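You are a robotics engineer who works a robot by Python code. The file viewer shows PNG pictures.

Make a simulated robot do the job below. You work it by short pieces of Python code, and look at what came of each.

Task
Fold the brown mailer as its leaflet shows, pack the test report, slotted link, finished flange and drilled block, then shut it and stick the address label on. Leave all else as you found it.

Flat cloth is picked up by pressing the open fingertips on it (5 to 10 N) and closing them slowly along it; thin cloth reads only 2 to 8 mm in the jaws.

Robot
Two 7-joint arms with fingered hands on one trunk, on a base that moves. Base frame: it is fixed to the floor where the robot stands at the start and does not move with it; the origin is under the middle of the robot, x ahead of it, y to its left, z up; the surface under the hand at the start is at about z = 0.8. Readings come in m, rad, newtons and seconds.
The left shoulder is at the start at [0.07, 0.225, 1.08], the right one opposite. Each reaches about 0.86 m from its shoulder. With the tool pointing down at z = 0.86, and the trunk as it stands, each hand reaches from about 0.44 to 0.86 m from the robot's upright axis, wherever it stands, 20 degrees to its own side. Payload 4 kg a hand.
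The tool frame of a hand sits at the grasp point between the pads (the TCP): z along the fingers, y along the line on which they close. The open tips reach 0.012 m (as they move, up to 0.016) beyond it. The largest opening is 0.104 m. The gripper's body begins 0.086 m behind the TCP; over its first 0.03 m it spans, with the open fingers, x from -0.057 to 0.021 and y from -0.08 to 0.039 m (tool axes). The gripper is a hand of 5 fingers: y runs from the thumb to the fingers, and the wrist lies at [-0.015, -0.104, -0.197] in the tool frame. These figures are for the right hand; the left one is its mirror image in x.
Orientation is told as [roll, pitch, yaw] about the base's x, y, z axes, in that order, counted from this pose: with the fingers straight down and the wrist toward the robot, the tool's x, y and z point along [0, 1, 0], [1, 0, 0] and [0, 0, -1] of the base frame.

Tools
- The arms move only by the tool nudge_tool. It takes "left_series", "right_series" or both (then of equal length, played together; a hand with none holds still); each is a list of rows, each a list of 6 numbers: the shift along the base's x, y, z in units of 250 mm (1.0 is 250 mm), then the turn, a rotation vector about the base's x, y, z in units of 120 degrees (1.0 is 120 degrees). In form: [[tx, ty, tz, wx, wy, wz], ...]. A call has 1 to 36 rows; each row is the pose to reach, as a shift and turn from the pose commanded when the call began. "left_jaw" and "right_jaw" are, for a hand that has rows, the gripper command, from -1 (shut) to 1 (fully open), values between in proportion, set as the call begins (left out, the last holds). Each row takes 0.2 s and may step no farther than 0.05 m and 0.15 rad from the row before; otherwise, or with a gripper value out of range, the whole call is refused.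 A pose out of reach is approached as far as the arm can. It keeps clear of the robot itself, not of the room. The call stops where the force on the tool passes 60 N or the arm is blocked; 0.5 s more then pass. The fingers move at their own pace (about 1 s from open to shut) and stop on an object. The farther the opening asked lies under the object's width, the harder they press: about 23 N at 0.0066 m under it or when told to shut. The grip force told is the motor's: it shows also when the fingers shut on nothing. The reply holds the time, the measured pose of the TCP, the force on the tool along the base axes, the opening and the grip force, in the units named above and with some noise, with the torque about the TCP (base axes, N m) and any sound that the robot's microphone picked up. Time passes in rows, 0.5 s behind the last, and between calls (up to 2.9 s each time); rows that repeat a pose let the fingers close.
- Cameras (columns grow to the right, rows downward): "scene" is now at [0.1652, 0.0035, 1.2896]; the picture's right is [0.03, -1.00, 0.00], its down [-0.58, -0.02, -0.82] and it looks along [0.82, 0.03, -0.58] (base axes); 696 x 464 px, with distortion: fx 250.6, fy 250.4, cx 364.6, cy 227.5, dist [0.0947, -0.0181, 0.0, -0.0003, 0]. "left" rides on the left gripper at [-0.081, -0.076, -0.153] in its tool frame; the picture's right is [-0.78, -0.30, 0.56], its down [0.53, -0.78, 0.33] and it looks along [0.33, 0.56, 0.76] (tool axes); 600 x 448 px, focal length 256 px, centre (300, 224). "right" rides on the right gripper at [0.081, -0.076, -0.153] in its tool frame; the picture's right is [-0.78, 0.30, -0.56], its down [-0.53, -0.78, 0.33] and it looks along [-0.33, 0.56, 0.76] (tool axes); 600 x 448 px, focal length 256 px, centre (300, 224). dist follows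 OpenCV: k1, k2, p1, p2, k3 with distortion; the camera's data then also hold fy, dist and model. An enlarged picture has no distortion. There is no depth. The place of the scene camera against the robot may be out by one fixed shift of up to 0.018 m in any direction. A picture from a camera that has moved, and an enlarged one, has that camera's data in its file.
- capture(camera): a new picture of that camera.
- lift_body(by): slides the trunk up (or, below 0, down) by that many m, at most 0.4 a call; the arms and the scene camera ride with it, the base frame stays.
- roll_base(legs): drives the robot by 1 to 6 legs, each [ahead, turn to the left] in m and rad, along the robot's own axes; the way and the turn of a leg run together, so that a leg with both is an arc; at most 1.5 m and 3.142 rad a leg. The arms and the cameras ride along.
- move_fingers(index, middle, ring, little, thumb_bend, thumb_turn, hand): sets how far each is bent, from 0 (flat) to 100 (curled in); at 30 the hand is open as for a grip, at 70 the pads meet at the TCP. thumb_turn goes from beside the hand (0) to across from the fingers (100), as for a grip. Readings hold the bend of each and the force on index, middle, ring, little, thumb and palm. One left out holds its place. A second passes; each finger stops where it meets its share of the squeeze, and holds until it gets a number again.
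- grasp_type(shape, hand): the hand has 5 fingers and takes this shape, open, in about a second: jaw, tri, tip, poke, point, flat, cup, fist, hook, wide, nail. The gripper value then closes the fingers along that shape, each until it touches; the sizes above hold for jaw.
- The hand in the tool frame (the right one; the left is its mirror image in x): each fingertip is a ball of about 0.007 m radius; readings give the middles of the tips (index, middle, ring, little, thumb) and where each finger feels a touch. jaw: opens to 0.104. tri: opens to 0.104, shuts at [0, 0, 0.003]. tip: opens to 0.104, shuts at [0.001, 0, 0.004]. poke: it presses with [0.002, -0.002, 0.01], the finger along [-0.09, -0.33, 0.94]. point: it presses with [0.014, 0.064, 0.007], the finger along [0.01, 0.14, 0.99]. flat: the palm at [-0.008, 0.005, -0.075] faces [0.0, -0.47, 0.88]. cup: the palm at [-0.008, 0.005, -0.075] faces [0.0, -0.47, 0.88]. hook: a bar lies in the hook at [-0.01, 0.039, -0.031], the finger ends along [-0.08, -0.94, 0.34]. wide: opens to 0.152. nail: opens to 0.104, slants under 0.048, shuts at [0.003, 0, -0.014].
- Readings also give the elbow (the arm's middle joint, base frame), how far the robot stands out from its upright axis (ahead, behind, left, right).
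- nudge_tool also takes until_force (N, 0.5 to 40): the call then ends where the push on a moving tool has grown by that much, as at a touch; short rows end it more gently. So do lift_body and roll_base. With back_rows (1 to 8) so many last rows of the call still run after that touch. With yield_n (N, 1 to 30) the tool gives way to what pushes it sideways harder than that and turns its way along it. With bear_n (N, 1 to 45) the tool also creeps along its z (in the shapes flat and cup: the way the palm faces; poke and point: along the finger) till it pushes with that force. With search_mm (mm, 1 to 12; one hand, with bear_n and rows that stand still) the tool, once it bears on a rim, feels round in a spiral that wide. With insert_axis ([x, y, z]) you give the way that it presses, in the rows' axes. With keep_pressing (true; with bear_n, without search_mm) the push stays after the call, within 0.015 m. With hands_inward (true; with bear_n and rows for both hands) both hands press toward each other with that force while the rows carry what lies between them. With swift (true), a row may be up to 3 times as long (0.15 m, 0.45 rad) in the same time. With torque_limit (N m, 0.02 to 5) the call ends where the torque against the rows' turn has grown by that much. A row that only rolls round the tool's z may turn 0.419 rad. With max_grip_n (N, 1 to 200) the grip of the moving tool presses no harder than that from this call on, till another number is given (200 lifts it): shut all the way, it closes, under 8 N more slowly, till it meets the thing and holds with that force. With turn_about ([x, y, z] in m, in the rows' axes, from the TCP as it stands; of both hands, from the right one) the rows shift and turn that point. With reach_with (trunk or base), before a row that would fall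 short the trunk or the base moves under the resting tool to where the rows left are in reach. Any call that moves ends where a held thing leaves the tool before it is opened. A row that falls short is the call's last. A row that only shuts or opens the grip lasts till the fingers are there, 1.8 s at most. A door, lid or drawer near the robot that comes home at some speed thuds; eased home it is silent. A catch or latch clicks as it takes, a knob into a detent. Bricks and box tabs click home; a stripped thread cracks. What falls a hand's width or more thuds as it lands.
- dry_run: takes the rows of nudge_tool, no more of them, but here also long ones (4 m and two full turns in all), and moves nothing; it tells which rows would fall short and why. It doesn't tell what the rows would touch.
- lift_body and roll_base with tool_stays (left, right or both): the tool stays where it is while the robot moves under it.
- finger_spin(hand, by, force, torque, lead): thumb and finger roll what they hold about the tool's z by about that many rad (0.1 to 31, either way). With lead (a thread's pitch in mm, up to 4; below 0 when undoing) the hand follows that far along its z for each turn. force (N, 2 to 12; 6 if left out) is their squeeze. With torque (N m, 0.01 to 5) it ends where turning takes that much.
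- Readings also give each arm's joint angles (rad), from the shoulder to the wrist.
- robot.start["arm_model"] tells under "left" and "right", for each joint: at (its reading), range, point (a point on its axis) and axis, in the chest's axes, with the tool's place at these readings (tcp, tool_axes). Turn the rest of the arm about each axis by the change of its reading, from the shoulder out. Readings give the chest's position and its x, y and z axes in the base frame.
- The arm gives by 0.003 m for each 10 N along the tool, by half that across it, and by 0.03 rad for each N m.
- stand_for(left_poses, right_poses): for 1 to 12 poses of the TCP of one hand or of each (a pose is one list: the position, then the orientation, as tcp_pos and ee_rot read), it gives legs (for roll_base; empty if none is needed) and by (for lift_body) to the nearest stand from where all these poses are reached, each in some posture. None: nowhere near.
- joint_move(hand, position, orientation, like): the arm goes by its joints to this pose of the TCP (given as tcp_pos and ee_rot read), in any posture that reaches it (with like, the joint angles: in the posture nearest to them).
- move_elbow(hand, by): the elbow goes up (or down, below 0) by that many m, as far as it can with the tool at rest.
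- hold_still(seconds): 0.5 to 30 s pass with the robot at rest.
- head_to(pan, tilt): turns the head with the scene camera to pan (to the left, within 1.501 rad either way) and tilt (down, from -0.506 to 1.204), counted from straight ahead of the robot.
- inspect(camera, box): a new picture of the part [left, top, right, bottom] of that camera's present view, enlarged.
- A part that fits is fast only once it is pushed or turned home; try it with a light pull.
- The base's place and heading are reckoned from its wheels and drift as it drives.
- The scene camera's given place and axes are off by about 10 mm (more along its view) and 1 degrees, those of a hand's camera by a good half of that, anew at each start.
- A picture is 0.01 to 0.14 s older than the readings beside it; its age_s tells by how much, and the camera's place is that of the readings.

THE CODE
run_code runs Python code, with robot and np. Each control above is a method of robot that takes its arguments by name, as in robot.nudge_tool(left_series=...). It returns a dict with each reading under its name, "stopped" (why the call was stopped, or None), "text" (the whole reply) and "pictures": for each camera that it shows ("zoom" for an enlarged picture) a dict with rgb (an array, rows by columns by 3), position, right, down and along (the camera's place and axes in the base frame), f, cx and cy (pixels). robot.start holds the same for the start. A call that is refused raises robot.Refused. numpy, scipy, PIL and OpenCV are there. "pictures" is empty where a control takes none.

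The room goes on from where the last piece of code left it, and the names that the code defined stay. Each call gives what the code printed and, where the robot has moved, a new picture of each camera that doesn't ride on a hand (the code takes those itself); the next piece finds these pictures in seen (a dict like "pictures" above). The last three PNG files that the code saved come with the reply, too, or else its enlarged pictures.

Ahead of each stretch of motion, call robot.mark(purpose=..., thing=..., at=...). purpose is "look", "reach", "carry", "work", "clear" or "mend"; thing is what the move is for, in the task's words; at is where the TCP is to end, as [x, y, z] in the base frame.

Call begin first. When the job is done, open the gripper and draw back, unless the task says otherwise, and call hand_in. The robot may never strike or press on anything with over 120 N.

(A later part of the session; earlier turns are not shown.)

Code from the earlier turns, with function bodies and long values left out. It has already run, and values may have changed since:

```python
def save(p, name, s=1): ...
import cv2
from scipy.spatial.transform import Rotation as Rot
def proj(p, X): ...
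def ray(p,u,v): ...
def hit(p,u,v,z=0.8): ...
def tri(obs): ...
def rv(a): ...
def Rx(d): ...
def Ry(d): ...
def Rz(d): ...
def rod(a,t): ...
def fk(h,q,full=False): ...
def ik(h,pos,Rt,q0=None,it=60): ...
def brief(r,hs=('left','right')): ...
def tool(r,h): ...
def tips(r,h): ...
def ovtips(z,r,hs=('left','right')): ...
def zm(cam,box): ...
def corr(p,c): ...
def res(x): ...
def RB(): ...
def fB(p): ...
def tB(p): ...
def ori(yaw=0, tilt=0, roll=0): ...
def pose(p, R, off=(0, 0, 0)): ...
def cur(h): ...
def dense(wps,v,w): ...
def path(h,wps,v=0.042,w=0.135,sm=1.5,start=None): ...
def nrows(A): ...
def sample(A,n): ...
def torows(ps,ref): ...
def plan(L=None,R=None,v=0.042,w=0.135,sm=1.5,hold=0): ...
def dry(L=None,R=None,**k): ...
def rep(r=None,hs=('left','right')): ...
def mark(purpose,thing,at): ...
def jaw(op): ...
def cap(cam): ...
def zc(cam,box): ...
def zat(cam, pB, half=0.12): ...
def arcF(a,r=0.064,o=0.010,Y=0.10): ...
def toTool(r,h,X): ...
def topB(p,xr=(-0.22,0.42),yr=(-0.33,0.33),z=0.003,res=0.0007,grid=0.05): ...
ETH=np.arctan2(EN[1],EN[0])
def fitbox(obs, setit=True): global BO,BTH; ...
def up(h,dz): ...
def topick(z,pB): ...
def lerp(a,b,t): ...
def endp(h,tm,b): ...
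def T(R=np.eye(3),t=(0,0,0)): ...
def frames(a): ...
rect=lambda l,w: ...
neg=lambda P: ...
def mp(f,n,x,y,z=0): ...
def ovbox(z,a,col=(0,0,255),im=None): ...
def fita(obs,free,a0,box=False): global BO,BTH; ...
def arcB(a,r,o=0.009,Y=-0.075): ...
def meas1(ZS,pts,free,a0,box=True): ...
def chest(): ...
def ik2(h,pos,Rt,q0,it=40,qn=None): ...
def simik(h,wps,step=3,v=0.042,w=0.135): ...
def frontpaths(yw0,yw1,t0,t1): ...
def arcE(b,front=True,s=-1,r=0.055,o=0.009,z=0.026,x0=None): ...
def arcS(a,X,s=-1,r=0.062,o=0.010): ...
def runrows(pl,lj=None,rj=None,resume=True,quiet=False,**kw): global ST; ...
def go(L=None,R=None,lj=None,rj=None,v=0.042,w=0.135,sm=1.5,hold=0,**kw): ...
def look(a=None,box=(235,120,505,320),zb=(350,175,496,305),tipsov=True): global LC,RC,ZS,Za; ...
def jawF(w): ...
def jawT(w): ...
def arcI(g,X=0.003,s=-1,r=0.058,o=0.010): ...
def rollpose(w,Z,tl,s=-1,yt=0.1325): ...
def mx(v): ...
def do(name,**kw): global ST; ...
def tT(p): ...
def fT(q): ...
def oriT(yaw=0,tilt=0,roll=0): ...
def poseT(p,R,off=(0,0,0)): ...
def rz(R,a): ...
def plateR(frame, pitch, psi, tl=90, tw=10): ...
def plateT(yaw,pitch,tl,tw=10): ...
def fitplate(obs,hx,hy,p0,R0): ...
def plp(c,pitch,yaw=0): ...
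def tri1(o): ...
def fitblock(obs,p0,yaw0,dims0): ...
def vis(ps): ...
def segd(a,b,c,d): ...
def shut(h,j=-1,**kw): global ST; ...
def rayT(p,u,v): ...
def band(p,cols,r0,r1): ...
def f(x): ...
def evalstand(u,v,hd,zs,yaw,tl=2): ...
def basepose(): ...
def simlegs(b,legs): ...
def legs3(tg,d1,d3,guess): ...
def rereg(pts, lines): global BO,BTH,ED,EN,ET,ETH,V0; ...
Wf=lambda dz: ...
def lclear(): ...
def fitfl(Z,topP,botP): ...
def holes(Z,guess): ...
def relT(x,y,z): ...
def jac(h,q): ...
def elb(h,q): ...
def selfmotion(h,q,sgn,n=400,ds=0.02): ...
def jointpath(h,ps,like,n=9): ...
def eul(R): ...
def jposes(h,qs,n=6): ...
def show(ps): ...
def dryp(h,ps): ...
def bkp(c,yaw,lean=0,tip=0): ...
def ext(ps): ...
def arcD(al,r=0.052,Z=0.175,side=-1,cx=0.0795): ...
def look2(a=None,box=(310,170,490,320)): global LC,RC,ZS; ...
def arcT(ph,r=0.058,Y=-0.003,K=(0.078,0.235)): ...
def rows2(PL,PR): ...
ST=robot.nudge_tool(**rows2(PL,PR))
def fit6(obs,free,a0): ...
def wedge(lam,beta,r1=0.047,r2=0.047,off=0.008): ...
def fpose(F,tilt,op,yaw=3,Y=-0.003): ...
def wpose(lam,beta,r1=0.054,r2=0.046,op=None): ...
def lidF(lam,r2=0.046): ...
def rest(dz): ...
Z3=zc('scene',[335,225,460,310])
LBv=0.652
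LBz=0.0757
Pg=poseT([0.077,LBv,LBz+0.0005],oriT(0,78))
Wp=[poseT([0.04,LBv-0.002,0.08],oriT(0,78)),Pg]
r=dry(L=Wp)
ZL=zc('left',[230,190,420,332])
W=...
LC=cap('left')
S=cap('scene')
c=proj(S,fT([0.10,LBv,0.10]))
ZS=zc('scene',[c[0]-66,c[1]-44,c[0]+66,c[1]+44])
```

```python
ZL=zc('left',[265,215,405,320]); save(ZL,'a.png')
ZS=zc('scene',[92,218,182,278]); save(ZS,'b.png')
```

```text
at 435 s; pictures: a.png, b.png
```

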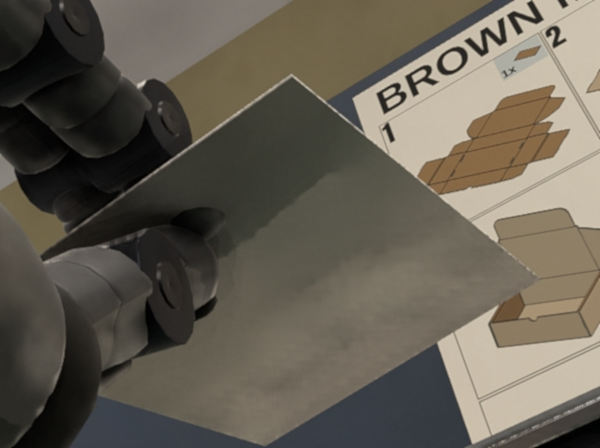

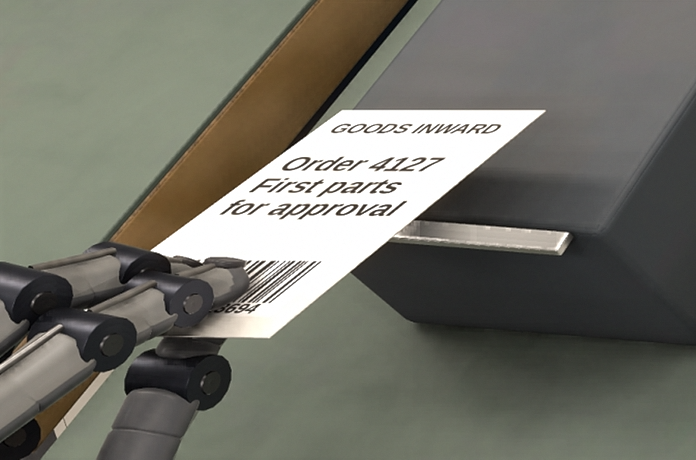

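```python
for k,(a,b) in {'NR':((270,338),(292,75)),'FR':((546,110),(537,277)),'FL':((342,110),(266,446))}.items():
    X,e=tri([(ZS,*a),(ZL,*b)]); print(k,tT(X).round(4),np.round(e,4))
RT=rv([0,0,ETH])
obs=[(ZS,270,338,(-1,-1,0)),(ZS,546,110,(1,-1,0)),(ZS,342,110,(1,1,0)),(ZL,292,75,(-1,-1,0)),(ZL,537,277,(1,-1,0)),(ZL,266,446,(1,1,0))]
pL,RL=fitplate(obs,0.0572,0.0382,fT([0.075,0.65,0.11]),RT)
print(tT(pL).round(4),Rot.from_matrix(RT.T@RL).as_euler('ZYX',degrees=True).round(1))
p,R=cur('left'); LBp=R.T@(pL-p); LBR=R.T@RL; print(LBp.round(4)); print(LBR.round(3))
print('tcp in label',(RL.T@(p-pL)).round(4)); print('tips in label',((tips(ST,'left')-pL)@RL).round(4))
```

```text
NR [0.018  0.6118 0.1328] [0. 0.]
FR [0.1275 0.6122 0.1026] [0.0003 0.0003]
FL [0.126  0.688  0.0961] [0.0003 0.0003]
res [-0.6  0.6  0.  -1.9  0.7  0.1 -0.  -0.1  1.9 -0.1 -2.1  0.5]
[0.072  0.65   0.1144] [ 0.2 15.3 -5.1]
[-0.0006 -0.0028  0.0433]
[[ 0.011  0.996  0.09 ]
 [-0.085 -0.088  0.992]
 [ 0.996 -0.018  0.084]]
tcp in label [-0.0434  0.0011 -0.0009]
tips in label [[-0.0393 -0.0063  0.004 ]
 [-0.0402  0.0087  0.0044]
 [-0.1083  0.0282 -0.0079]
 [-0.1135  0.0397 -0.009 ]
 [-0.041   0.0018 -0.0047]]
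at 435 s; pictures: none, as the robot has not moved
```

```python
p,R=cur('left')
X,e=tri([(ZS,210,385),(ZL,170,285)]); print('thumb joint cap',(R.T@(X-p)).round(4),e)
ZT=zc('left',[130,220,350,385]); save(ZT,'a.png')
def toolplane(P,u,v,x=0.0):
    d=R.T@ray(P,u,v); o=R.T@(P['position']-p); return o+d*(x-o[0])/d[0]
for uv in [(316,280),(310,295),(298,303),(285,312),(265,322),(240,325),(215,322),(190,318),(170,345),(140,375)]:
    q=toolplane(LC,*uv); print(uv,q.round(4),[ (round(q[2]*np.sin(np.radians(t))+q[1]*np.cos(np.radians(t)),3),round(-q[2]*np.cos(np.radians(t))+q[1]*np.sin(np.radians(t)),3)) for t in (60,70,80)])
print('right tips',np.array(ST['right_fingertips']).round(4))
```

```text
thumb joint cap [-0.011  -0.0146 -0.0161] [0.0002217699909495705, 0.00022176999094950718]
(316, 280) [0.     0.0001 0.025 ] [(np.float64(0.022), np.float64(-0.012)), (np.float64(0.024), np.float64(-0.008)), (np.float64(0.025), np.float64(-0.004))]
(310, 295) [ 0.     -0.0148  0.0073] [(np.float64(-0.001), np.float64(-0.016)), (np.float64(0.002), np.float64(-0.016)), (np.float64(0.005), np.float64(-0.016))]
(298, 303) [ 0.     -0.0227 -0.0114] [(np.float64(-0.021), np.float64(-0.014)), (np.float64(-0.018), np.float64(-0.017)), (np.float64(-0.015), np.float64(-0.02))]
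(285, 312) [ 0.     -0.0297 -0.0278] [(np.float64(-0.039), np.float64(-0.012)), (np.float64(-0.036), np.float64(-0.018)), (np.float64(-0.033), np.float64(-0.024))]
(265, 322) [ 0.     -0.0362 -0.0466] [(np.float64(-0.058), np.float64(-0.008)), (np.float64(-0.056), np.float64(-0.018)), (np.float64(-0.052), np.float64(-0.028))]
(240, 325) [ 0.     -0.0383 -0.0635] [(np.float64(-0.074), np.float64(-0.001)), (np.float64(-0.073), np.float64(-0.014)), (np.float64(-0.069), np.float64(-0.027))]
(215, 322) [ 0.     -0.0377 -0.0766] [(np.float64(-0.085), np.float64(0.006)), (np.float64(-0.085), np.float64(-0.009)), (np.float64(-0.082), np.float64(-0.024))]
(190, 318) [ 0.     -0.0368 -0.0875] [(np.float64(-0.094), np.float64(0.012)), (np.float64(-0.095), np.float64(-0.005)), (np.float64(-0.093), np.float64(-0.021))]
(170, 345) [ 0.     -0.046  -0.0952] [(np.float64(-0.105), np.float64(0.008)), (np.float64(-0.105), np.float64(-0.011)), (np.float64(-0.102), np.float64(-0.029))]
(140, 375) [ 0.     -0.0536 -0.1039] [(np.float64(-0.117), np.float64(0.006)), (np.float64(-0.116), np.float64(-0.015)), (np.float64(-0.112), np.float64(-0.035))]
right tips [[ 0.0065  0.0038  0.0042]
 [-0.0111  0.0023  0.0026]
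 [-0.0281  0.0038  0.0009]
 [-0.0431  0.0061 -0.0121]
 [-0.0005 -0.0009  0.0008]]
at 435 s; pictures: a.png
```

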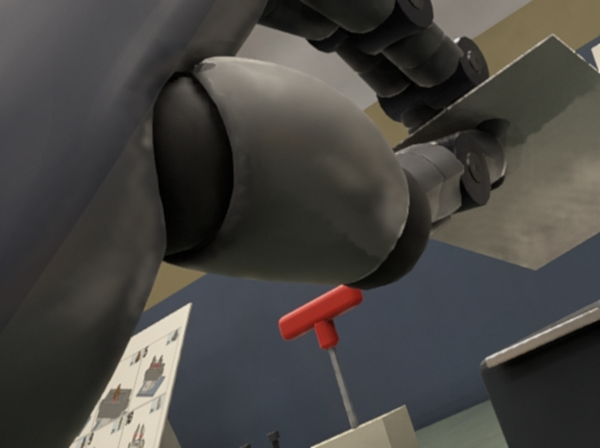

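```python
def lblpose(X,Y,Z,pitch,yaw=0):
    Rl=RB()@Rz(yaw)@Ry(pitch); Rh=Rl@LBR.T
    pc=fB([X,Y,Z])-Rl@np.array([0.0572,0,0])
    return (pc-Rh@LBp,Rh)
print((Ry(20)@np.array([1,0,0])).round(3))
for pit in (20,25,30,35):
    P=lblpose(0.0572,-0.0186,0.080,pit); print(pit,tB(P[0]).round(4),eul(P[1]))
for pit in (21,30):
    W=[poseT([0.03,0.55,0.15],oriT(0,78)),poseT([0.06,0.25,0.16],oriT(0,75)),lblpose(0.0572,-0.0186,0.10,pit),lblpose(0.0572,-0.0186,0.08,pit)]
    dry(L=W); simik('left',W,step=4)
print(ST['robot stands out'] if 'robot stands out' in ST else [k for k in ST if k!='text'])
```

```text
[ 0.94   0.    -0.342]
20 [-0.0376 -0.0175  0.1136] [0.29856383943365583, -1.293363661677791, -0.08250451900842462]
25 [-0.0343 -0.0175  0.1217] [0.21890815344026227, -1.2096915329048528, -0.006804103896821984]
30 [-0.0303 -0.0175  0.1295] [0.16837518072392527, -1.1246869798417056, 0.03971208016519605]
35 [-0.0257 -0.0175  0.137 ] [0.13317483188891013, -1.0389896550142315, 0.07081700291705537]
rows 18 every row is in reach
left fingertips at the last pose, as now bent (base frame): [[0.663, -0.369, 0.918], [0.659, -0.354, 0.918], [0.588, -0.353, 0.931], [0.581, -0.342, 0.931], [0.657, -0.362, 0.909]]
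0 [-0.27  0.75  0.16  1.18  0.32  1.01  0.55] 0.0 elb [-0.54  0.52  0.2 ] wr [-0.3   0.65  0.06]
4 [-0.46  0.85 -0.11  1.76  0.92  0.84 -0.18] 0.0 elb [-0.58  0.53  0.23] wr [-0.3   0.49  0.09]
8 [-0.16  0.81 -0.67  1.98  1.32  0.94 -0.88] 0.0003 elb [-0.52  0.52  0.2 ] wr [-0.29  0.33  0.11]
12 [ 0.17  0.48 -1.1   1.86  1.47  1.08 -1.31] 0.0002 elb [-0.43  0.43  0.14] wr [-0.28  0.16  0.1 ]
16 [ 0.3   0.05 -1.23  1.45  1.44  1.15 -1.4 ] 0.0 elb [-0.38  0.29  0.12] wr [-0.26  0.01  0.08]
17 [ 0.3   0.04 -1.24  1.4   1.42  1.16 -1.37] 0.0003 elb [-0.38  0.29  0.12] wr [-0.25  0.01  0.07]
rows 18 every row is in reach
left fingertips at the last pose, as now bent (base frame): [[0.67, -0.367, 0.931], [0.666, -0.352, 0.932], [0.598, -0.35, 0.955], [0.59, -0.339, 0.956], [0.662, -0.361, 0.924]]
0 [-0.27  0.75  0.16  1.18  0.32  1.01  0.55] 0.0 elb [-0.54  0.52  0.2 ] wr [-0.3   0.65  0.06]
4 [-0.46  0.85 -0.11  1.76  0.92  0.84 -0.18] 0.0 elb [-0.58  0.53  0.23] wr [-0.3   0.49  0.09]
8 [-0.16  0.81 -0.67  1.98  1.32  0.94 -0.88] 0.0003 elb [-0.52  0.52  0.2 ] wr [-0.29  0.33  0.11]
12 [ 0.17  0.49 -1.08  1.92  1.58  1.04 -1.41] 0.0 elb [-0.43  0.43  0.14] wr [-0.28  0.16  0.12]
16 [ 0.32  0.07 -1.21  1.6   1.7   1.11 -1.63] 0.0 elb [-0.38  0.3   0.12] wr [-0.25  0.01  0.13]
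17 [ 0.32  0.06 -1.22  1.56  1.69  1.11 -1.6 ] 0.0002 elb [-0.38  0.3   0.12] wr [-0.25  0.01  0.12]
['stopped', 'time', 'left_tcp_pos', 'left_ee_rot', 'left_ft_force', 'left_ft_torque', 'left_opening', 'left_gripper_force', 'left_shape', 'left_bend', 'left_finger forces', 'left_fingertips', 'left_touch', 'left_joint angles', 'left_elbow', 'right_tcp_pos', 'right_ee_rot', 'right_ft_force', 'right_ft_torque', 'right_opening', 'right_gripper_force', 'right_shape', 'right_bend', 'right_finger forces', 'right_fingertips', 'right_joint angles', 'right_elbow', "left joints allow a turn about the tool's z of", 'trunk travel left (down, up)', 'robot x, y, heading', 'stands out', 'chest position', 'chest axes', 'head pan, tilt', 'pictures']
at 435 s; pictures: scene
```

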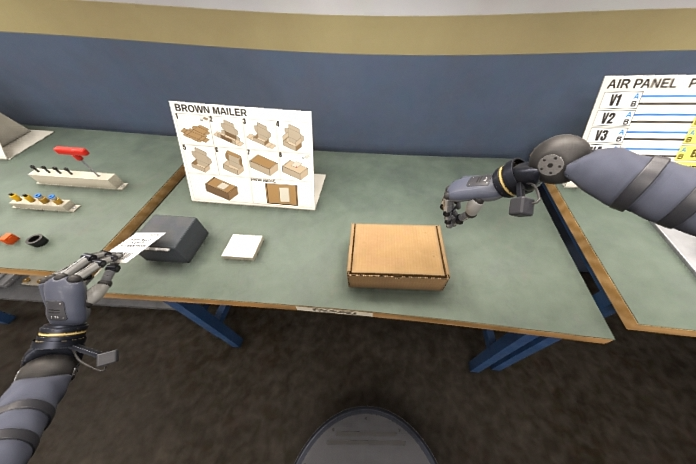

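```python
W=[poseT([0.03,0.55,0.15],oriT(0,78)),poseT([0.06,0.25,0.16],oriT(0,75)),lblpose(0.0572,-0.0186,0.10,22)]
Wr=[pose([0.045,-0.10,0.16],ori(65,0))]
r=dry(L=W,R=Wr,v=0.036)
if 'fall short' not in r['text']:
    mark('carry','address label',W[-1][0])
    go(L=W,R=Wr,v=0.036,resume=False)
print(np.round(ST['left_joint angles'],2))
ZS=zat('scene',[0,0,0.08],0.17); save(ZS,'a.png')
RC=cap('right'); save(RC,'b.png')
LC=cap('left'); save(LC,'c.png')
```

```text
rows 20 every row is in reach
left fingertips at the last pose, as now bent (base frame): [[0.664, -0.368, 0.939], [0.659, -0.354, 0.94], [0.589, -0.352, 0.954], [0.581, -0.342, 0.954], [0.657, -0.362, 0.931]]
right fingertips at the last pose, as now bent (base frame): [[0.752, -0.419, 0.956], [0.769, -0.424, 0.958], [0.786, -0.426, 0.96], [0.801, -0.426, 0.973], [0.759, -0.425, 0.96]]
t 440.6 stopped: None
  left B [-0.0354 -0.0171  0.1363] yaw,tilt,roll [-2.2 73.1  4.5] F [ 0.5  0.5 -0.5] T [-0.   -0.01 -0.03] open 0.0 grip 23.0 ff [9.3, 10.4, 0.1, 0.1, 19.8, 0.0] elb [-0.42  0.27  0.11]
  right B [ 0.046  -0.1001  0.1606] yaw,tilt,roll [65.   0.1 -0.1] F [-0.4  0.2 -0.2] T [-0.    0.02 -0.03] open 0.0 grip 22.7 ff [0.0, 0.1, 0.0, 0.0, 0.0, 0.0] elb [-0.24 -0.38  0.39]
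   left_touch : [[-0.0062, -0.0003, 0.0033], [0.0068, -0.001, 0.0026], None, None, [0.0013, -0.0017, 0.0019]]
   left joints allow a turn about the tool's z of : [0.698, -0.349]
   right joints allow a turn about the tool's z of : [3.491, -2.269]
[ 0.18 -0.01 -1.06  1.48  1.31  1.   -1.42]
at 441 s; pictures: scene, a.png, b.png, c.png
```

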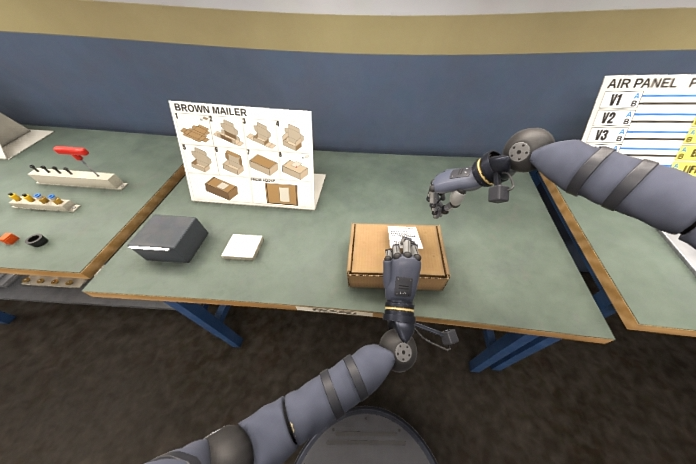

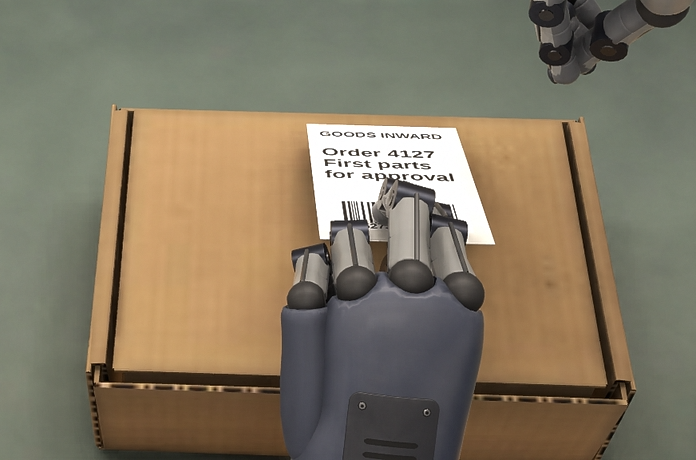

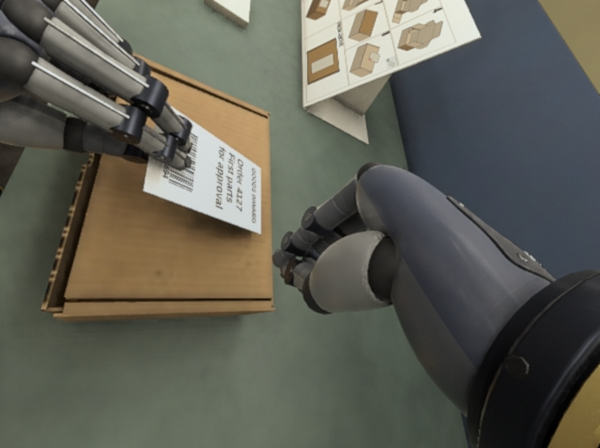

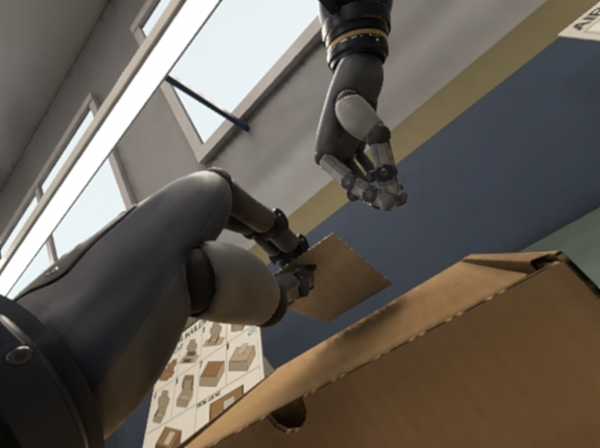

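```python
ZR=zc('right',[20,70,320,330]); save(ZR,'a.png')
ZL=zc('left',[265,215,405,330]); save(ZL,'b.png')
ZS=zat('scene',[0,0,0.08],0.15); save(ZS,'c.png')
print(ZR['rgb'].shape,ZL['rgb'].shape)
```

```text
(448, 600, 3) (448, 600, 3)
at 441 s; pictures: a.png, b.png, c.png
```

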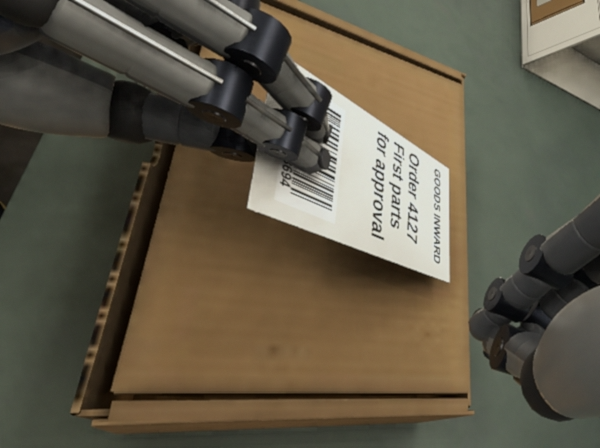

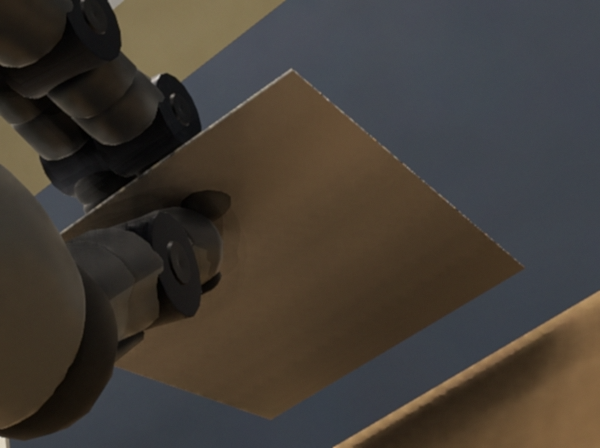

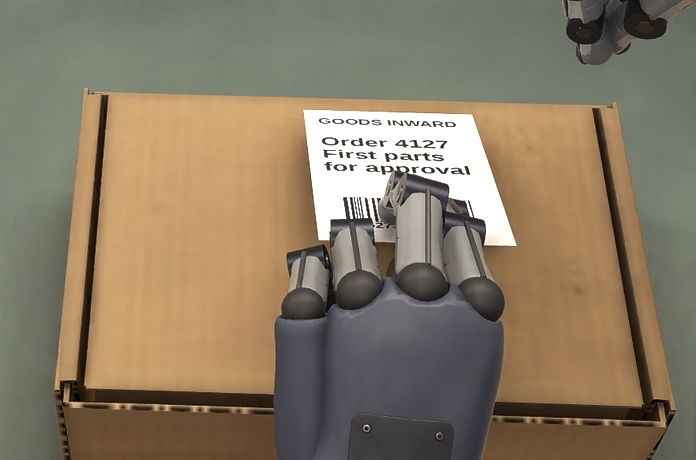

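```python
o={'NR':[(ZS,516,246),(ZR,247,208),(ZL,291,69)],'FR':[(ZS,471,114),(ZR,449,282),(ZL,525,269)],'FL':[(ZS,304,110),(ZR,449,168),(ZL,273,419)],
   'lidFrontR':[(ZS,642,405),(ZR,111,392)],'lidBackR':[(ZS,592,106),(ZR,467,393)],'lidBackL':[(ZS,108,94),(ZR,461,82)]}
for k,v in o.items():
    X,e=tri(v); print(k,tB(X).round(4),np.round(e,4))
for k,uv in {'lidFL':(85,388),'lidFR':(642,405),'lidBL':(108,94),'lidBR':(592,106)}.items(): print(k,tB(hit(ZS,*uv,z=0.88)).round(4))
sg={'NR':(-1,-1,0),'FR':(1,-1,0),'FL':(1,1,0)}
obs=[(p_,u,v,sg[k]) for k in sg for p_,u,v in o[k]]
p,R=cur('left')
pL,RL=fitplate(obs,0.0572,0.0382,p+R@LBp,R@LBR)
print(tB(pL).round(4),Rot.from_matrix(RB().T@RL).as_euler('ZYX',degrees=True).round(1), 'far mid',tB(pL+RL@np.array([0.0572,0,0])).round(4))
# leaflet 'from above': homography of the lid outline
ZF=zc('scene',[258,176,304,212]); save(ZF,'a.png')
```

```text
NR [-0.0492 -0.0531  0.143 ] [0.0008 0.0022 0.0017]
FR [ 0.0548 -0.052   0.0968] [0.0012 0.0029 0.0023]
FL [0.0546 0.0233 0.0979] [0.001  0.0034 0.0027]
lidFrontR [-0.0815 -0.1095  0.0827] [0.0012 0.0012]
lidBackR [ 0.0675 -0.11    0.0909] [0.0002 0.0002]
lidBackL [0.0694 0.1123 0.0892] [0.0003 0.0003]
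lidFL [-0.0805  0.1127  0.08  ]
lidFR [-0.0807 -0.1114  0.08  ]
lidBL [0.0768 0.113  0.08  ]
lidBR [ 0.0766 -0.1136  0.08  ]
res [-0.9  0.8  1.5  8.8 -3.8  0.4  0.6  1.7  1.2  8.3 -1.6 -0.3 -1.7  0.2  0.8  7.8 -4.6  0.7]
[ 0.0036 -0.0154  0.1193] [ 0.2 24.   0.7] far mid [ 0.0558 -0.0153  0.096 ]
at 441 s; pictures: a.png
```

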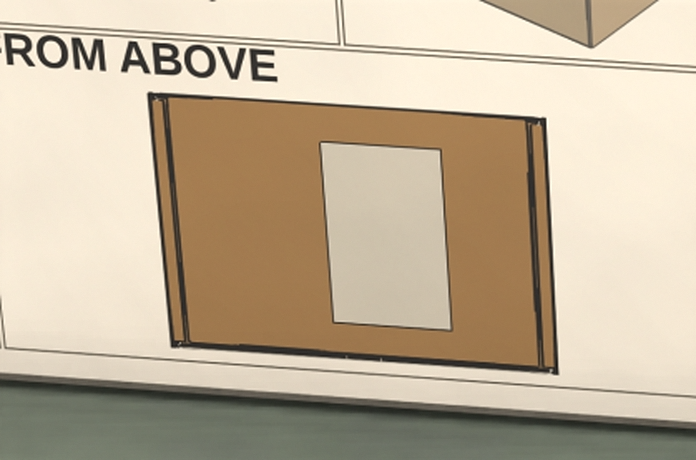

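```python
for k,uv in {'lidFL':(106,327),'lidFR':(572,342),'lidBL':(126,72),'lidBR':(533,85),'oBL':(107,68),'oBR':(551,81),'oFL':(84,329),'oFR':(595,347)}.items(): print('old',k,tB(hit(Z3,*uv,z=0.88)).round(4))
for k,uv in {'oBL':(86,89),'oBR':(617,103),'oFL':(55,389),'oFR':(675,411)}.items(): print('now',k,tB(hit(ZS,*uv,z=0.88)).round(4))
for k,uv in {'lidFR':(111,392),'lidBR':(467,393),'lidBL':(461,82),'oBR':(473,414),'oFR':(72,414)}.items(): print('right',k,tB(hit(ZR,*uv,z=0.88)).round(4))
print(tB(Z3['position']),tB(ZS['position']),Z3['along'],ZS['along'])
H=cv2.getPerspectiveTransform(np.float32([(149,93),(545,118),(558,374),(172,346)]),np.float32([(0.5,0.5),(0.5,-0.5),(-0.5,-0.5),(-0.5,0.5)]))
q=cv2.perspectiveTransform(np.float32([[(320,142),(441,149),(452,331),(333,322),(168,97),(528,121),(540,369),(188,343)]]),H)[0]; print(q.round(4), q[:4].mean(0))
# label from left camera only, and scene+left
ob=[x for x in obs if x[0] is not ZR]
pL,RL=fitplate(ob,0.0572,0.0382,p+R@LBp,R@LBR)
print(tB(pL).round(4),Rot.from_matrix(RB().T@RL).as_euler('ZYX',degrees=True).round(1), 'far mid',tB(pL+RL@np.array([0.0572,0,0])).round(4))
print('by old in-hand',tB(p+R@LBp+R@LBR@np.array([0.0572,0,0])).round(4))
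```

```text
old lidFL [-0.0799  0.1136  0.08  ]
old lidFR [-0.0801 -0.1131  0.08  ]
old lidBL [0.0774 0.1131 0.08  ]
old lidBR [ 0.0756 -0.1145  0.08  ]
old oBL [0.0799 0.124  0.08  ]
old oBR [ 0.0787 -0.1249  0.08  ]
old oFL [-0.0813  0.1243  0.08  ]
old oFR [-0.0823 -0.1238  0.08  ]
now oBL [0.0796 0.1236 0.08  ]
now oBR [ 0.0788 -0.1255  0.08  ]
now oFL [-0.0814  0.1248  0.08  ]
now oFR [-0.0829 -0.1241  0.08  ]
right lidFR [-0.0812 -0.1081  0.08  ]
right lidBR [ 0.0737 -0.1086  0.08  ]
right lidBL [0.0748 0.1228 0.08  ]
right oBR [ 0.0773 -0.1202  0.08  ]
right oFR [-0.0903 -0.116   0.08  ]
[-0.38991345  0.06491484  0.69470566] [-0.38969398  0.06496402  0.62460315] [ 0.61232013  0.18500834 -0.76865509] [ 0.61221766  0.18500583 -0.76875003]
[[ 0.3524  0.0717]
 [ 0.3555 -0.2344]
 [-0.3578 -0.2339]
 [-0.3557  0.0725]
 [ 0.4892  0.452 ]
 [ 0.4844 -0.4571]
 [-0.4851 -0.4545]
 [-0.483   0.457 ]] [-0.00141592 -0.08099354]
res [-0.2 -0.8  0.1  0.3  1.4  0.6  0.9 -0.8 -0.8 -0.5 -1.3  0.7]
[ 0.0044 -0.0158  0.119 ] [ 0.1 24.   0.5] far mid [ 0.0566 -0.0157  0.0957]
by old in-hand [ 0.0583 -0.0177  0.1   ]
at 441 s; pictures: none, as the robot has not moved
```

```python
LBp=R.T@(pL-p); LBR=R.T@RL
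PL=lblpose(0.0555,-0.0198,0.0795,21.5)
Pm=lblpose(0.0555,-0.0198,0.087,22)
IDX=np.array(ST['right_fingertips'][0])
PR=pose([0.043,-0.020,0.112],ori(65,0),IDX)
print(tB(PL[0]).round(4),tB(PR[0]).round(4))
Wr=[pose([0.047,-0.05,0.14],ori(65,0)),PR]
r=dry(L=[Pm,PL],R=Wr,v=0.016)
if 'fall short' not in r['text']:
    mark('carry','address label',PL[0])
    go(L=[Pm,PL],R=Wr,v=0.016,resume=False)
ZS=zat('scene',[0,0,0.08],0.15); save(ZS,'a.png')
RC=cap('right'); save(RC,'b.png')
ZL=zc('left',[215,190,435,355]); save(ZL,'c.png')
```

```text
[-0.0383 -0.021   0.116 ] [ 0.0473 -0.0262  0.1162]
rows 8 every row is in reach
left fingertips at the last pose, as now bent (base frame): [[0.662, -0.373, 0.919], [0.657, -0.359, 0.92], [0.587, -0.357, 0.93], [0.579, -0.346, 0.931], [0.656, -0.366, 0.911]]
right fingertips at the last pose, as now bent (base frame): [[0.735, -0.347, 0.912], [0.752, -0.352, 0.913], [0.769, -0.354, 0.915], [0.784, -0.354, 0.928], [0.742, -0.352, 0.915]]
t 442.7 stopped: None
  left B [-0.0389 -0.0193  0.1151] yaw,tilt,roll [-2.1 75.8  4.2] F [ 1.1 -0.5  1.3] T [-0.   -0.02  0.02] open 0.0 grip 23.0 ff [10.6, 9.8, 0.0, 0.0, 19.9, 0.0] elb [-0.41  0.27  0.12]
  right B [ 0.046  -0.0258  0.1165] yaw,tilt,roll [65.  -0.  -0.1] F [-0.2  0.   0.4] T [-0.03 -0.02  0.03] open 0.0 grip 23.0 ff [0.1, 0.1, 0.1, 0.0, 0.0, 0.0] elb [-0.2  -0.34  0.37]
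   left_touch : [[-0.005, -0.0006, 0.0035], [0.0075, -0.0003, 0.0034], None, None, [0.0013, -0.0017, 0.002]]
   left joints allow a turn about the tool's z of : [0.873, -0.175]
   right joints allow a turn about the tool's z of : [3.665, -1.571]
at 443 s; pictures: scene, a.png, b.png, c.png
```

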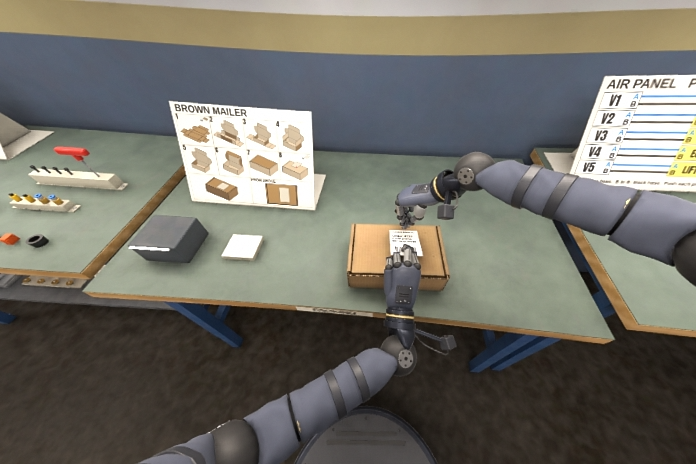

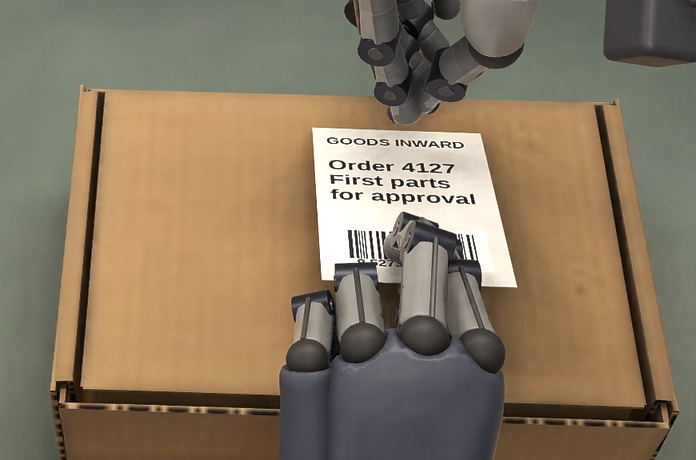

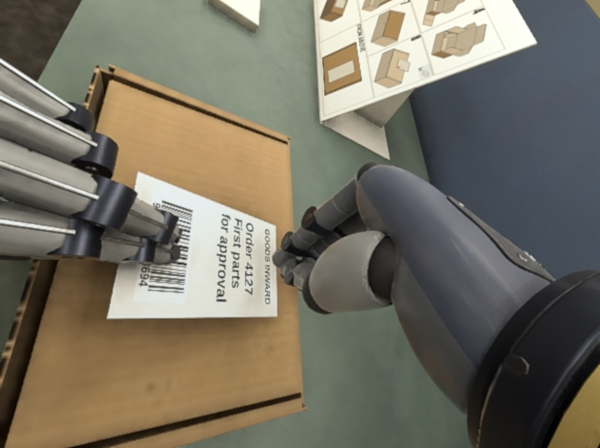

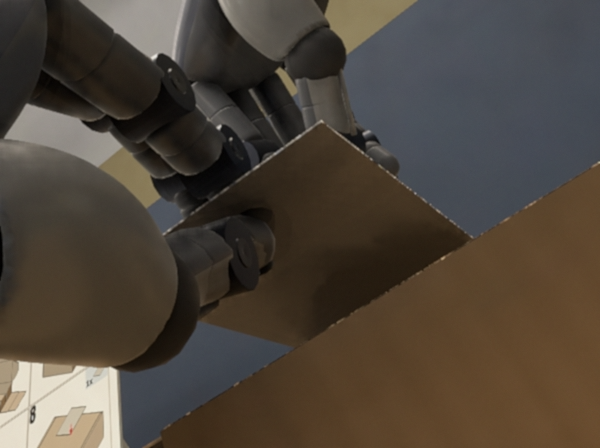

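```python
obs=[(ZS,517,288,(-1,-1,0)),(ZS,481,133,(1,-1,0)),(ZS,312,127,(1,1,0)),(ZS,322,281,(-1,1,0)),(ZL,321,121,(-1,-1,0)),(ZL,473,238,(1,-1,0))]
p,R=cur('left'); pL,RL=fitplate(obs,0.0572,0.0382,p+R@LBp,R@LBR)
print(tB(pL).round(4),Rot.from_matrix(RB().T@RL).as_euler('ZYX',degrees=True).round(1), 'far mid',tB(pL+RL@np.array([0.0572,0,0])).round(4))
for uv in [(312,127),(481,133),(104,90),(594,103),(80,87),(620,100)]: print(uv,tB(hit(ZS,*uv,z=0.88)).round(4))
print([tB(t).round(4) for t in tips(ST,'right')]); print([tB(t).round(4) for t in tips(ST,'left')])
ZR=zc('right',[90,150,330,330]); save(ZR,'a.png')
```

```text
res [ 2.2  1.  -0.3 -3.4 -0.8 -2.   0.3  1.8 -2.2 -0.3  2.7  2.4]
[ 0.0011 -0.0203  0.1024] [-0.4 18.  -0.1] far mid [ 0.0555 -0.0207  0.0847]
(312, 127) [0.0584 0.0168 0.08  ]
(481, 133) [ 0.0573 -0.0599  0.08  ]
(104, 90) [0.0776 0.1132 0.08  ]
(594, 103) [ 0.0768 -0.1136  0.08  ]
(80, 87) [0.0791 0.1246 0.08  ]
(620, 100) [ 0.079  -0.1259  0.08  ]
[array([ 0.0417, -0.0197,  0.1123]), array([ 0.057 , -0.0285,  0.1139]), array([ 0.073 , -0.0343,  0.1156]), array([ 0.0876, -0.0385,  0.1286]), array([ 0.0473, -0.0265,  0.1151])]
[array([-0.0344, -0.0248,  0.1183]), array([-0.0336, -0.0125,  0.1181]), array([-0.1026,  0.0077,  0.1294]), array([-0.1079,  0.0192,  0.1299]), array([-0.0383, -0.0188,  0.1081])]
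at 443 s; pictures: a.png
```

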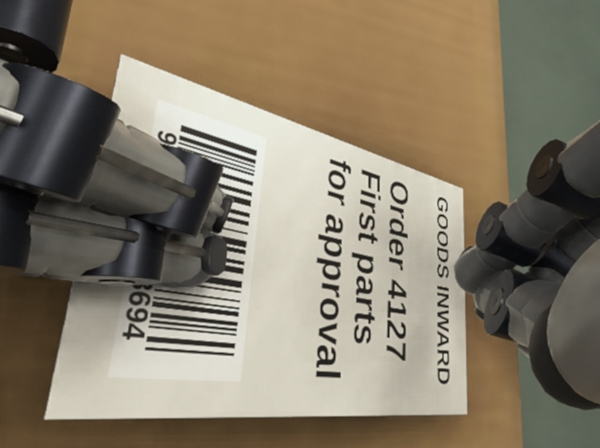

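```python
p,R=cur('right')
mark('work','address label',p+np.array([0,0,-0.017]))
d=-0.010/0.25
rows=[[0,0,d*0.6,0,0,0],[0,0,d,0,0,0]]+[[0,0,d,0,0,0]]*5
ST=robot.nudge_tool(right_series=rows,bear_n=3,keep_pressing=True); rep()
print([tB(t).round(4) for t in tips(ST,'right')])
ZS=zat('scene',[0,0,0.08],0.15); save(ZS,'a.png')
RC=cap('right'); save(RC,'b.png')
ZL=zc('left',[215,190,435,355]); save(ZL,'c.png')
```

```text
t 444.6 stopped: None
  left B [-0.0392 -0.0195  0.1152] yaw,tilt,roll [-2.1 75.7  4.1] F [-1.4 -1.  -0.1] T [-0.02  0.   -0.01] open 0.0 grip 22.5 ff [8.9, 9.1, 0.0, 0.0, 18.3, 0.0] elb [-0.41  0.27  0.12]
  right B [ 0.0475 -0.0262  0.0999] yaw,tilt,roll [64.9  0.2 -0.1] F [ 1.7 -0.5  2. ] T [0.06 0.03 0.  ] open 0.0 grip 23.0 ff [0.0, 0.0, 0.0, 0.1, 0.0, 0.0] elb [-0.21 -0.34  0.36]
   left_mean force : [-0.08, -0.08, -0.01]
   left_touch : [[-0.0097, 0.0002, 0.0033], [0.0081, -0.0017, 0.0037], None, None, [0.0002, -0.0006, 0.0017]]
   right_mean force : [0.26, -0.04, 0.47]
   right_still pressing with : 3
   right joints allow a turn about the tool's z of : [3.491, -1.396]
[array([ 0.0433, -0.02  ,  0.0957]), array([ 0.0586, -0.0289,  0.0973]), array([ 0.0746, -0.0347,  0.099 ]), array([ 0.0891, -0.039 ,  0.1121]), array([ 0.0489, -0.0269,  0.0985])]
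at 445 s; pictures: scene, a.png, b.png, c.png
```

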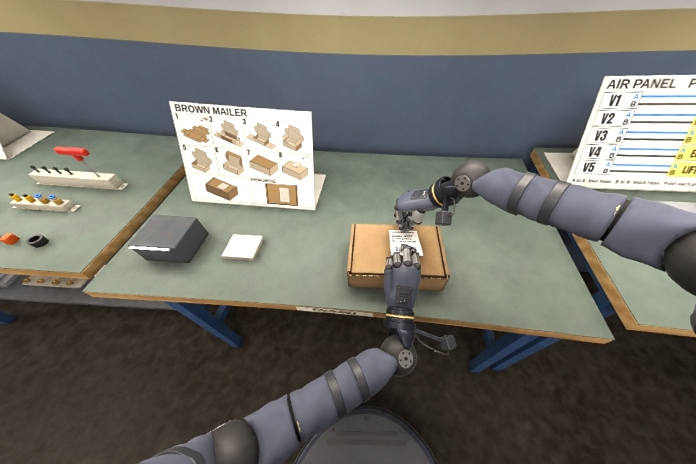

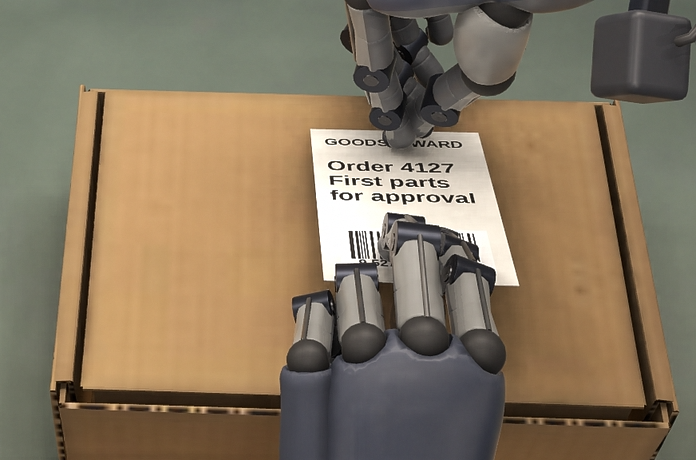

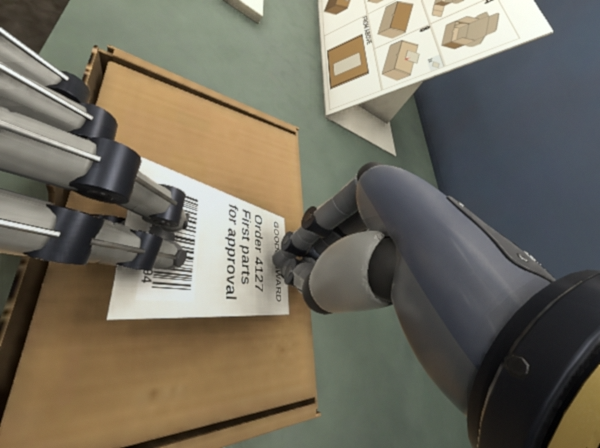

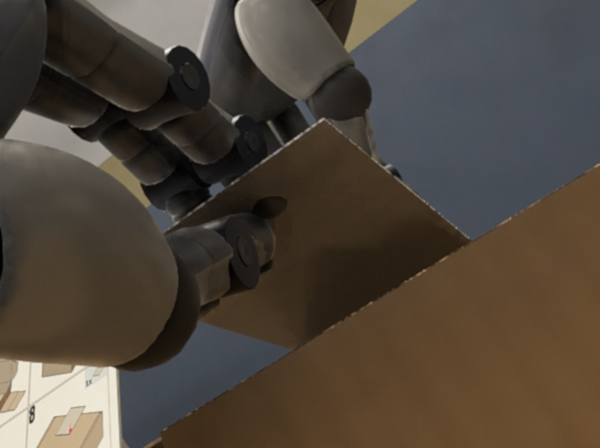

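```python
p,R=cur('left'); b=tB(p)
W=[(fB(b+[-0.002,0,0.002]),R,0.003),(fB(b+[-0.04,0,0.003]),R,0.012),(fB(b+[-0.07,0.02,0.012]),R,0.025)]
r=dry(L=W)
mark('clear','address label',W[-1][0])
if 'fall short' not in r['text']:
    go(L=W,lj=jaw(0.014),resume=False)
rep(hs=('right',))
print([tB(t).round(4) for t in tips(ST,'right')])
ZS=zat('scene',[0,0,0.08],0.15); save(ZS,'a.png')
RC=cap('right'); save(RC,'b.png')
LC=cap('left'); save(LC,'c.png')
```

```text
rows 8 every row is in reach
left fingertips at the last pose, as now bent (base frame): [[0.589, -0.373, 0.931], [0.585, -0.356, 0.931], [0.514, -0.355, 0.942], [0.506, -0.344, 0.943], [0.583, -0.364, 0.923]]
t 447.5 stopped: None
  left B [-0.11    0.0011  0.1273] yaw,tilt,roll [-2.1 75.5  4.2] F [-0.6 -0.6  0.2] T [-0.01  0.02  0.  ] open 0.0156 grip 0.1 ff [0.0, 0.1, 0.0, 0.1, 0.0, 0.0] elb [-0.46  0.3   0.11]
   right_still pressing with : 3
   left joints allow a turn about the tool's z of : [0.873, -0.524]
t 447.5 stopped: None
  right B [ 0.047  -0.028   0.0921] yaw,tilt,roll [65.   0.1 -0.1] F [-0.8 -0.1  0.2] T [0.01 0.02 0.01] open 0.0 grip 23.2 ff [0.0, 0.0, 0.0, 0.1, 0.0, 0.0] elb [-0.21 -0.33  0.35]
   right_still pressing with : 3
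   left joints allow a turn about the tool's z of : [0.873, -0.524]
[array([ 0.0416, -0.0217,  0.0884]), array([ 0.058 , -0.0306,  0.0895]), array([ 0.0741, -0.0364,  0.0912]), array([ 0.0886, -0.0407,  0.1043]), array([ 0.0479, -0.0285,  0.0926])]
at 448 s; pictures: scene, a.png, b.png, c.png
```

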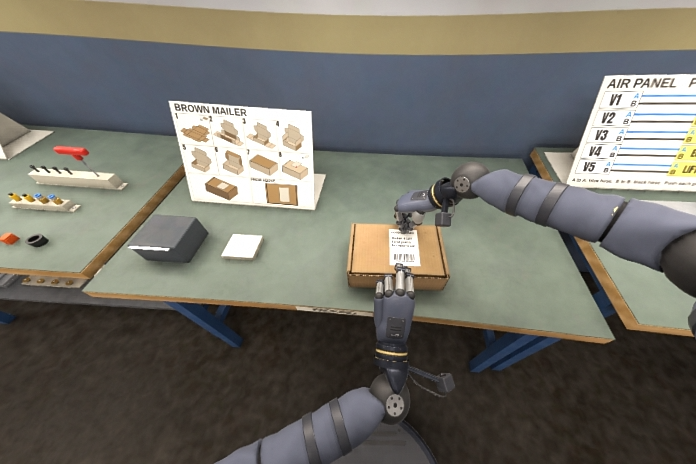

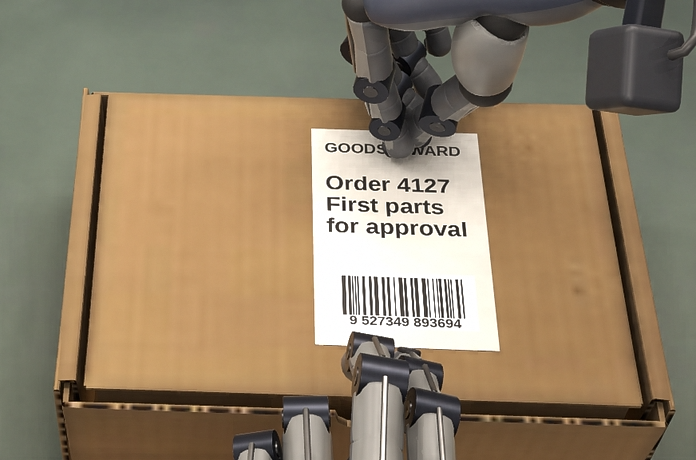

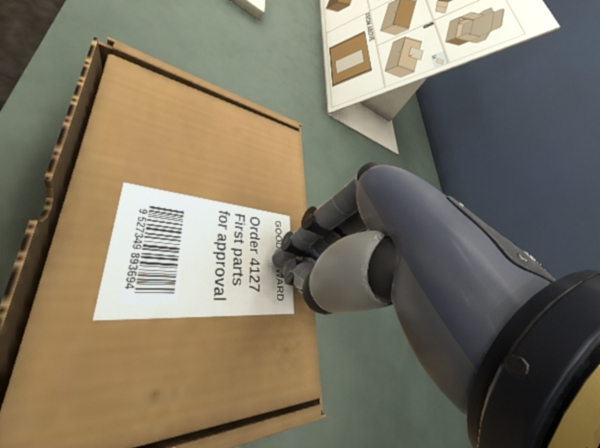

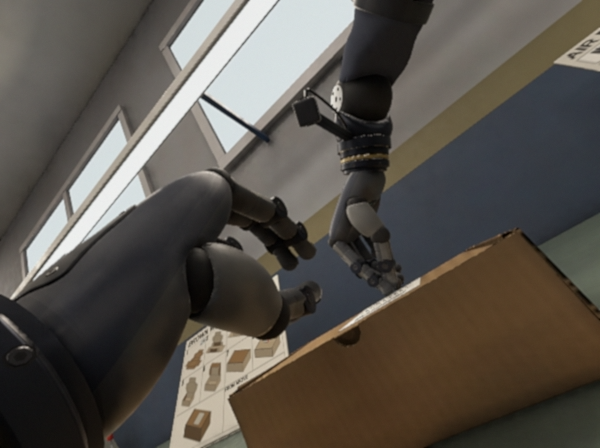

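```python
Hs=cv2.getPerspectiveTransform(np.float32([(86,89),(617,103),(675,411),(55,389)]),np.float32([(0.5,0.5),(0.5,-0.5),(-0.5,-0.5),(-0.5,0.5)]))
q=cv2.perspectiveTransform(np.float32([[(311,128),(478,133),(499,351),(315,344)]]),Hs)[0]; print(q.round(4),q.mean(0)*[0.161,0.249])
for uv in [(311,128),(478,133),(499,351),(315,344),(86,89),(55,389),(675,411),(107,94),(86,386),(641,404)]: print(uv,tB(hit(ZS,*uv,z=0.881)).round(4))
ZL=zc('left',[300,230,460,350]); save(ZL,'c.png')
ZR=zc('right',[0,130,330,380]); save(ZR,'b.png')
print(ST['text'])
```

```text
[[ 0.375   0.0736]
 [ 0.3734 -0.2343]
 [-0.345  -0.2293]
 [-0.3427  0.0743]] [ 0.00244658 -0.01964971]
(311, 128) [0.0583 0.0177 0.081 ]
(478, 133) [ 0.0577 -0.059   0.081 ]
(499, 351) [-0.0582 -0.0567  0.081 ]
(315, 344) [-0.0574  0.0188  0.081 ]
(86, 89) [0.0788 0.1233 0.081 ]
(55, 389) [-0.082   0.1245  0.081 ]
(675, 411) [-0.0836 -0.124   0.081 ]
(107, 94) [0.076  0.1132 0.081 ]
(86, 386) [-0.0802  0.1121  0.081 ]
(641, 404) [-0.0809 -0.111   0.081 ]
time: 447.5
left_tcp_pos: [0.582, -0.3636, 0.9273]
left_ee_rot: [0.288, -1.308, -0.07]
left_ft_force: [-0.4, -0.7, 0.2]
left_ft_torque: [-0.02, 0.02, 0.0]
left_opening: 0.0156
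left_gripper_force: 0.1
left_shape: tri
left_bend: [64.0, 65.0, 95.0, 96.0, 63.0, 100.0]
left_finger forces: [0.0, 0.1, 0.0, 0.1, 0.0, 0.0]
left_fingertips: [[-0.0094, 0.014, 0.0044], [0.0072, 0.0142, 0.0044], [0.0241, -0.0075, -0.0552], [0.0374, -0.0084, -0.0615], [-0.0014, -0.0147, 0.0029]]
left_joint angles: [0.049, 0.094, -1.15, 1.606, 1.192, 1.107, -1.4]
left_elbow: [0.1656, -0.1552, 0.9074]
right_tcp_pos: [0.7414, -0.3536, 0.8921]
right_ee_rot: [-0.001, -0.002, 1.38]
right_ft_force: [-0.7, -0.3, 0.2]
right_still pressing with: 3
right_ft_torque: [0.01, 0.02, 0.01]
right_opening: 0.0
right_gripper_force: 23.2
right_shape: jaw
right_bend: [70.0, 71.0, 71.0, 71.0, 74.0, 100.0]
right_finger forces: [0.0, 0.0, 0.0, 0.1, 0.0, 0.0]
right_fingertips: [[0.0075, 0.0034, 0.0037], [-0.0111, 0.0023, 0.0026], [-0.0281, 0.0038, 0.0009], [-0.0431, 0.0061, -0.0121], [-0.0011, -0.0001, -0.0005]]
right_joint angles: [1.272, 0.658, -1.555, 1.424, 1.63, -0.768, -0.452]
right_elbow: [0.5687, -0.713, 1.1544]
left joints allow a turn about the tool's z of: [0.873, -0.524]
trunk travel left (down, up): [-0.731, 0.209]
robot x, y, heading: [0.14, -0.4091, 0.277]
stands out: [0.66, 0.27, 0.308, 0.48]
chest position: [0.1406, -0.4095, 1.2355]
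chest axes: [[0.9614, 0.2751, 0.0], [-0.2751, 0.9614, 0.0002], [0.0001, -0.0002, 1.0]]
head pan, tilt: [-0.002, 0.852]
at 448 s; pictures: c.png, b.png
```

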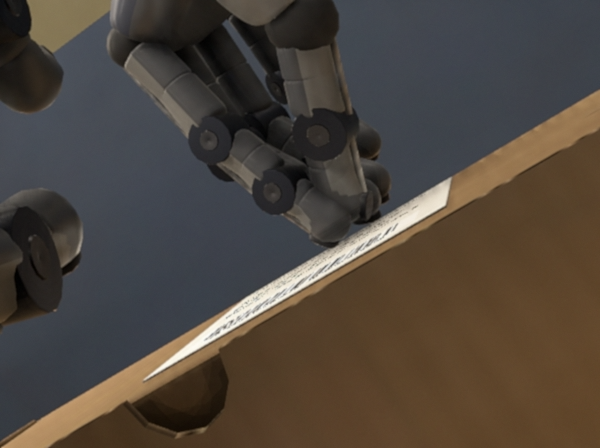

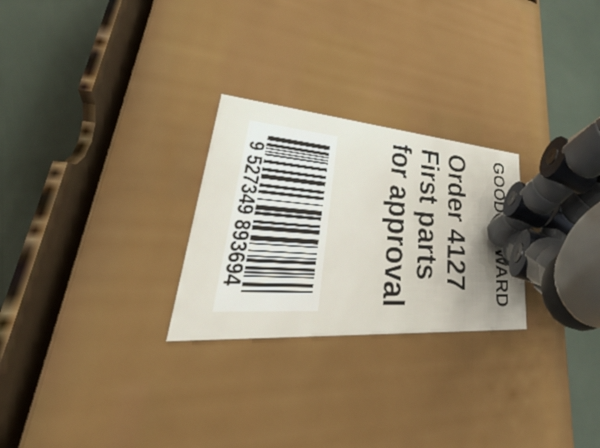

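```python
p,R=cur('right')
mark('work','address label',p)
ST=robot.nudge_tool(right_series=[[0,0,0,0,0,0]]*5,bear_n=9); rep(hs=('right',))
print([tB(t).round(4) for t in tips(ST,'right')])
ZS=zat('scene',[0,0,0.08],0.15); save(ZS,'a.png')
```

```text
t 448.7 stopped: None
  right B [ 0.0475 -0.0266  0.0913] yaw,tilt,roll [65.   0.5 -0.2] F [-0.1  0.3 10. ] T [ 0.06 -0.    0.02] open 0.0 grip 23.1 ff [0.0, 0.1, 0.0, 0.1, 0.0, 0.1] elb [-0.2  -0.33  0.35]
   left_mean force : [-0.46, -0.01, -0.07]
   right_mean force : [-0.4, -0.54, 6.69]
   right joints allow a turn about the tool's z of : [3.491, -1.396]
[array([ 0.0422, -0.0204,  0.0876]), array([ 0.0586, -0.0292,  0.0888]), array([ 0.0746, -0.0351,  0.0905]), array([ 0.0891, -0.0394,  0.1036]), array([ 0.0475, -0.0274,  0.0904])]
at 449 s; pictures: scene, a.png
```

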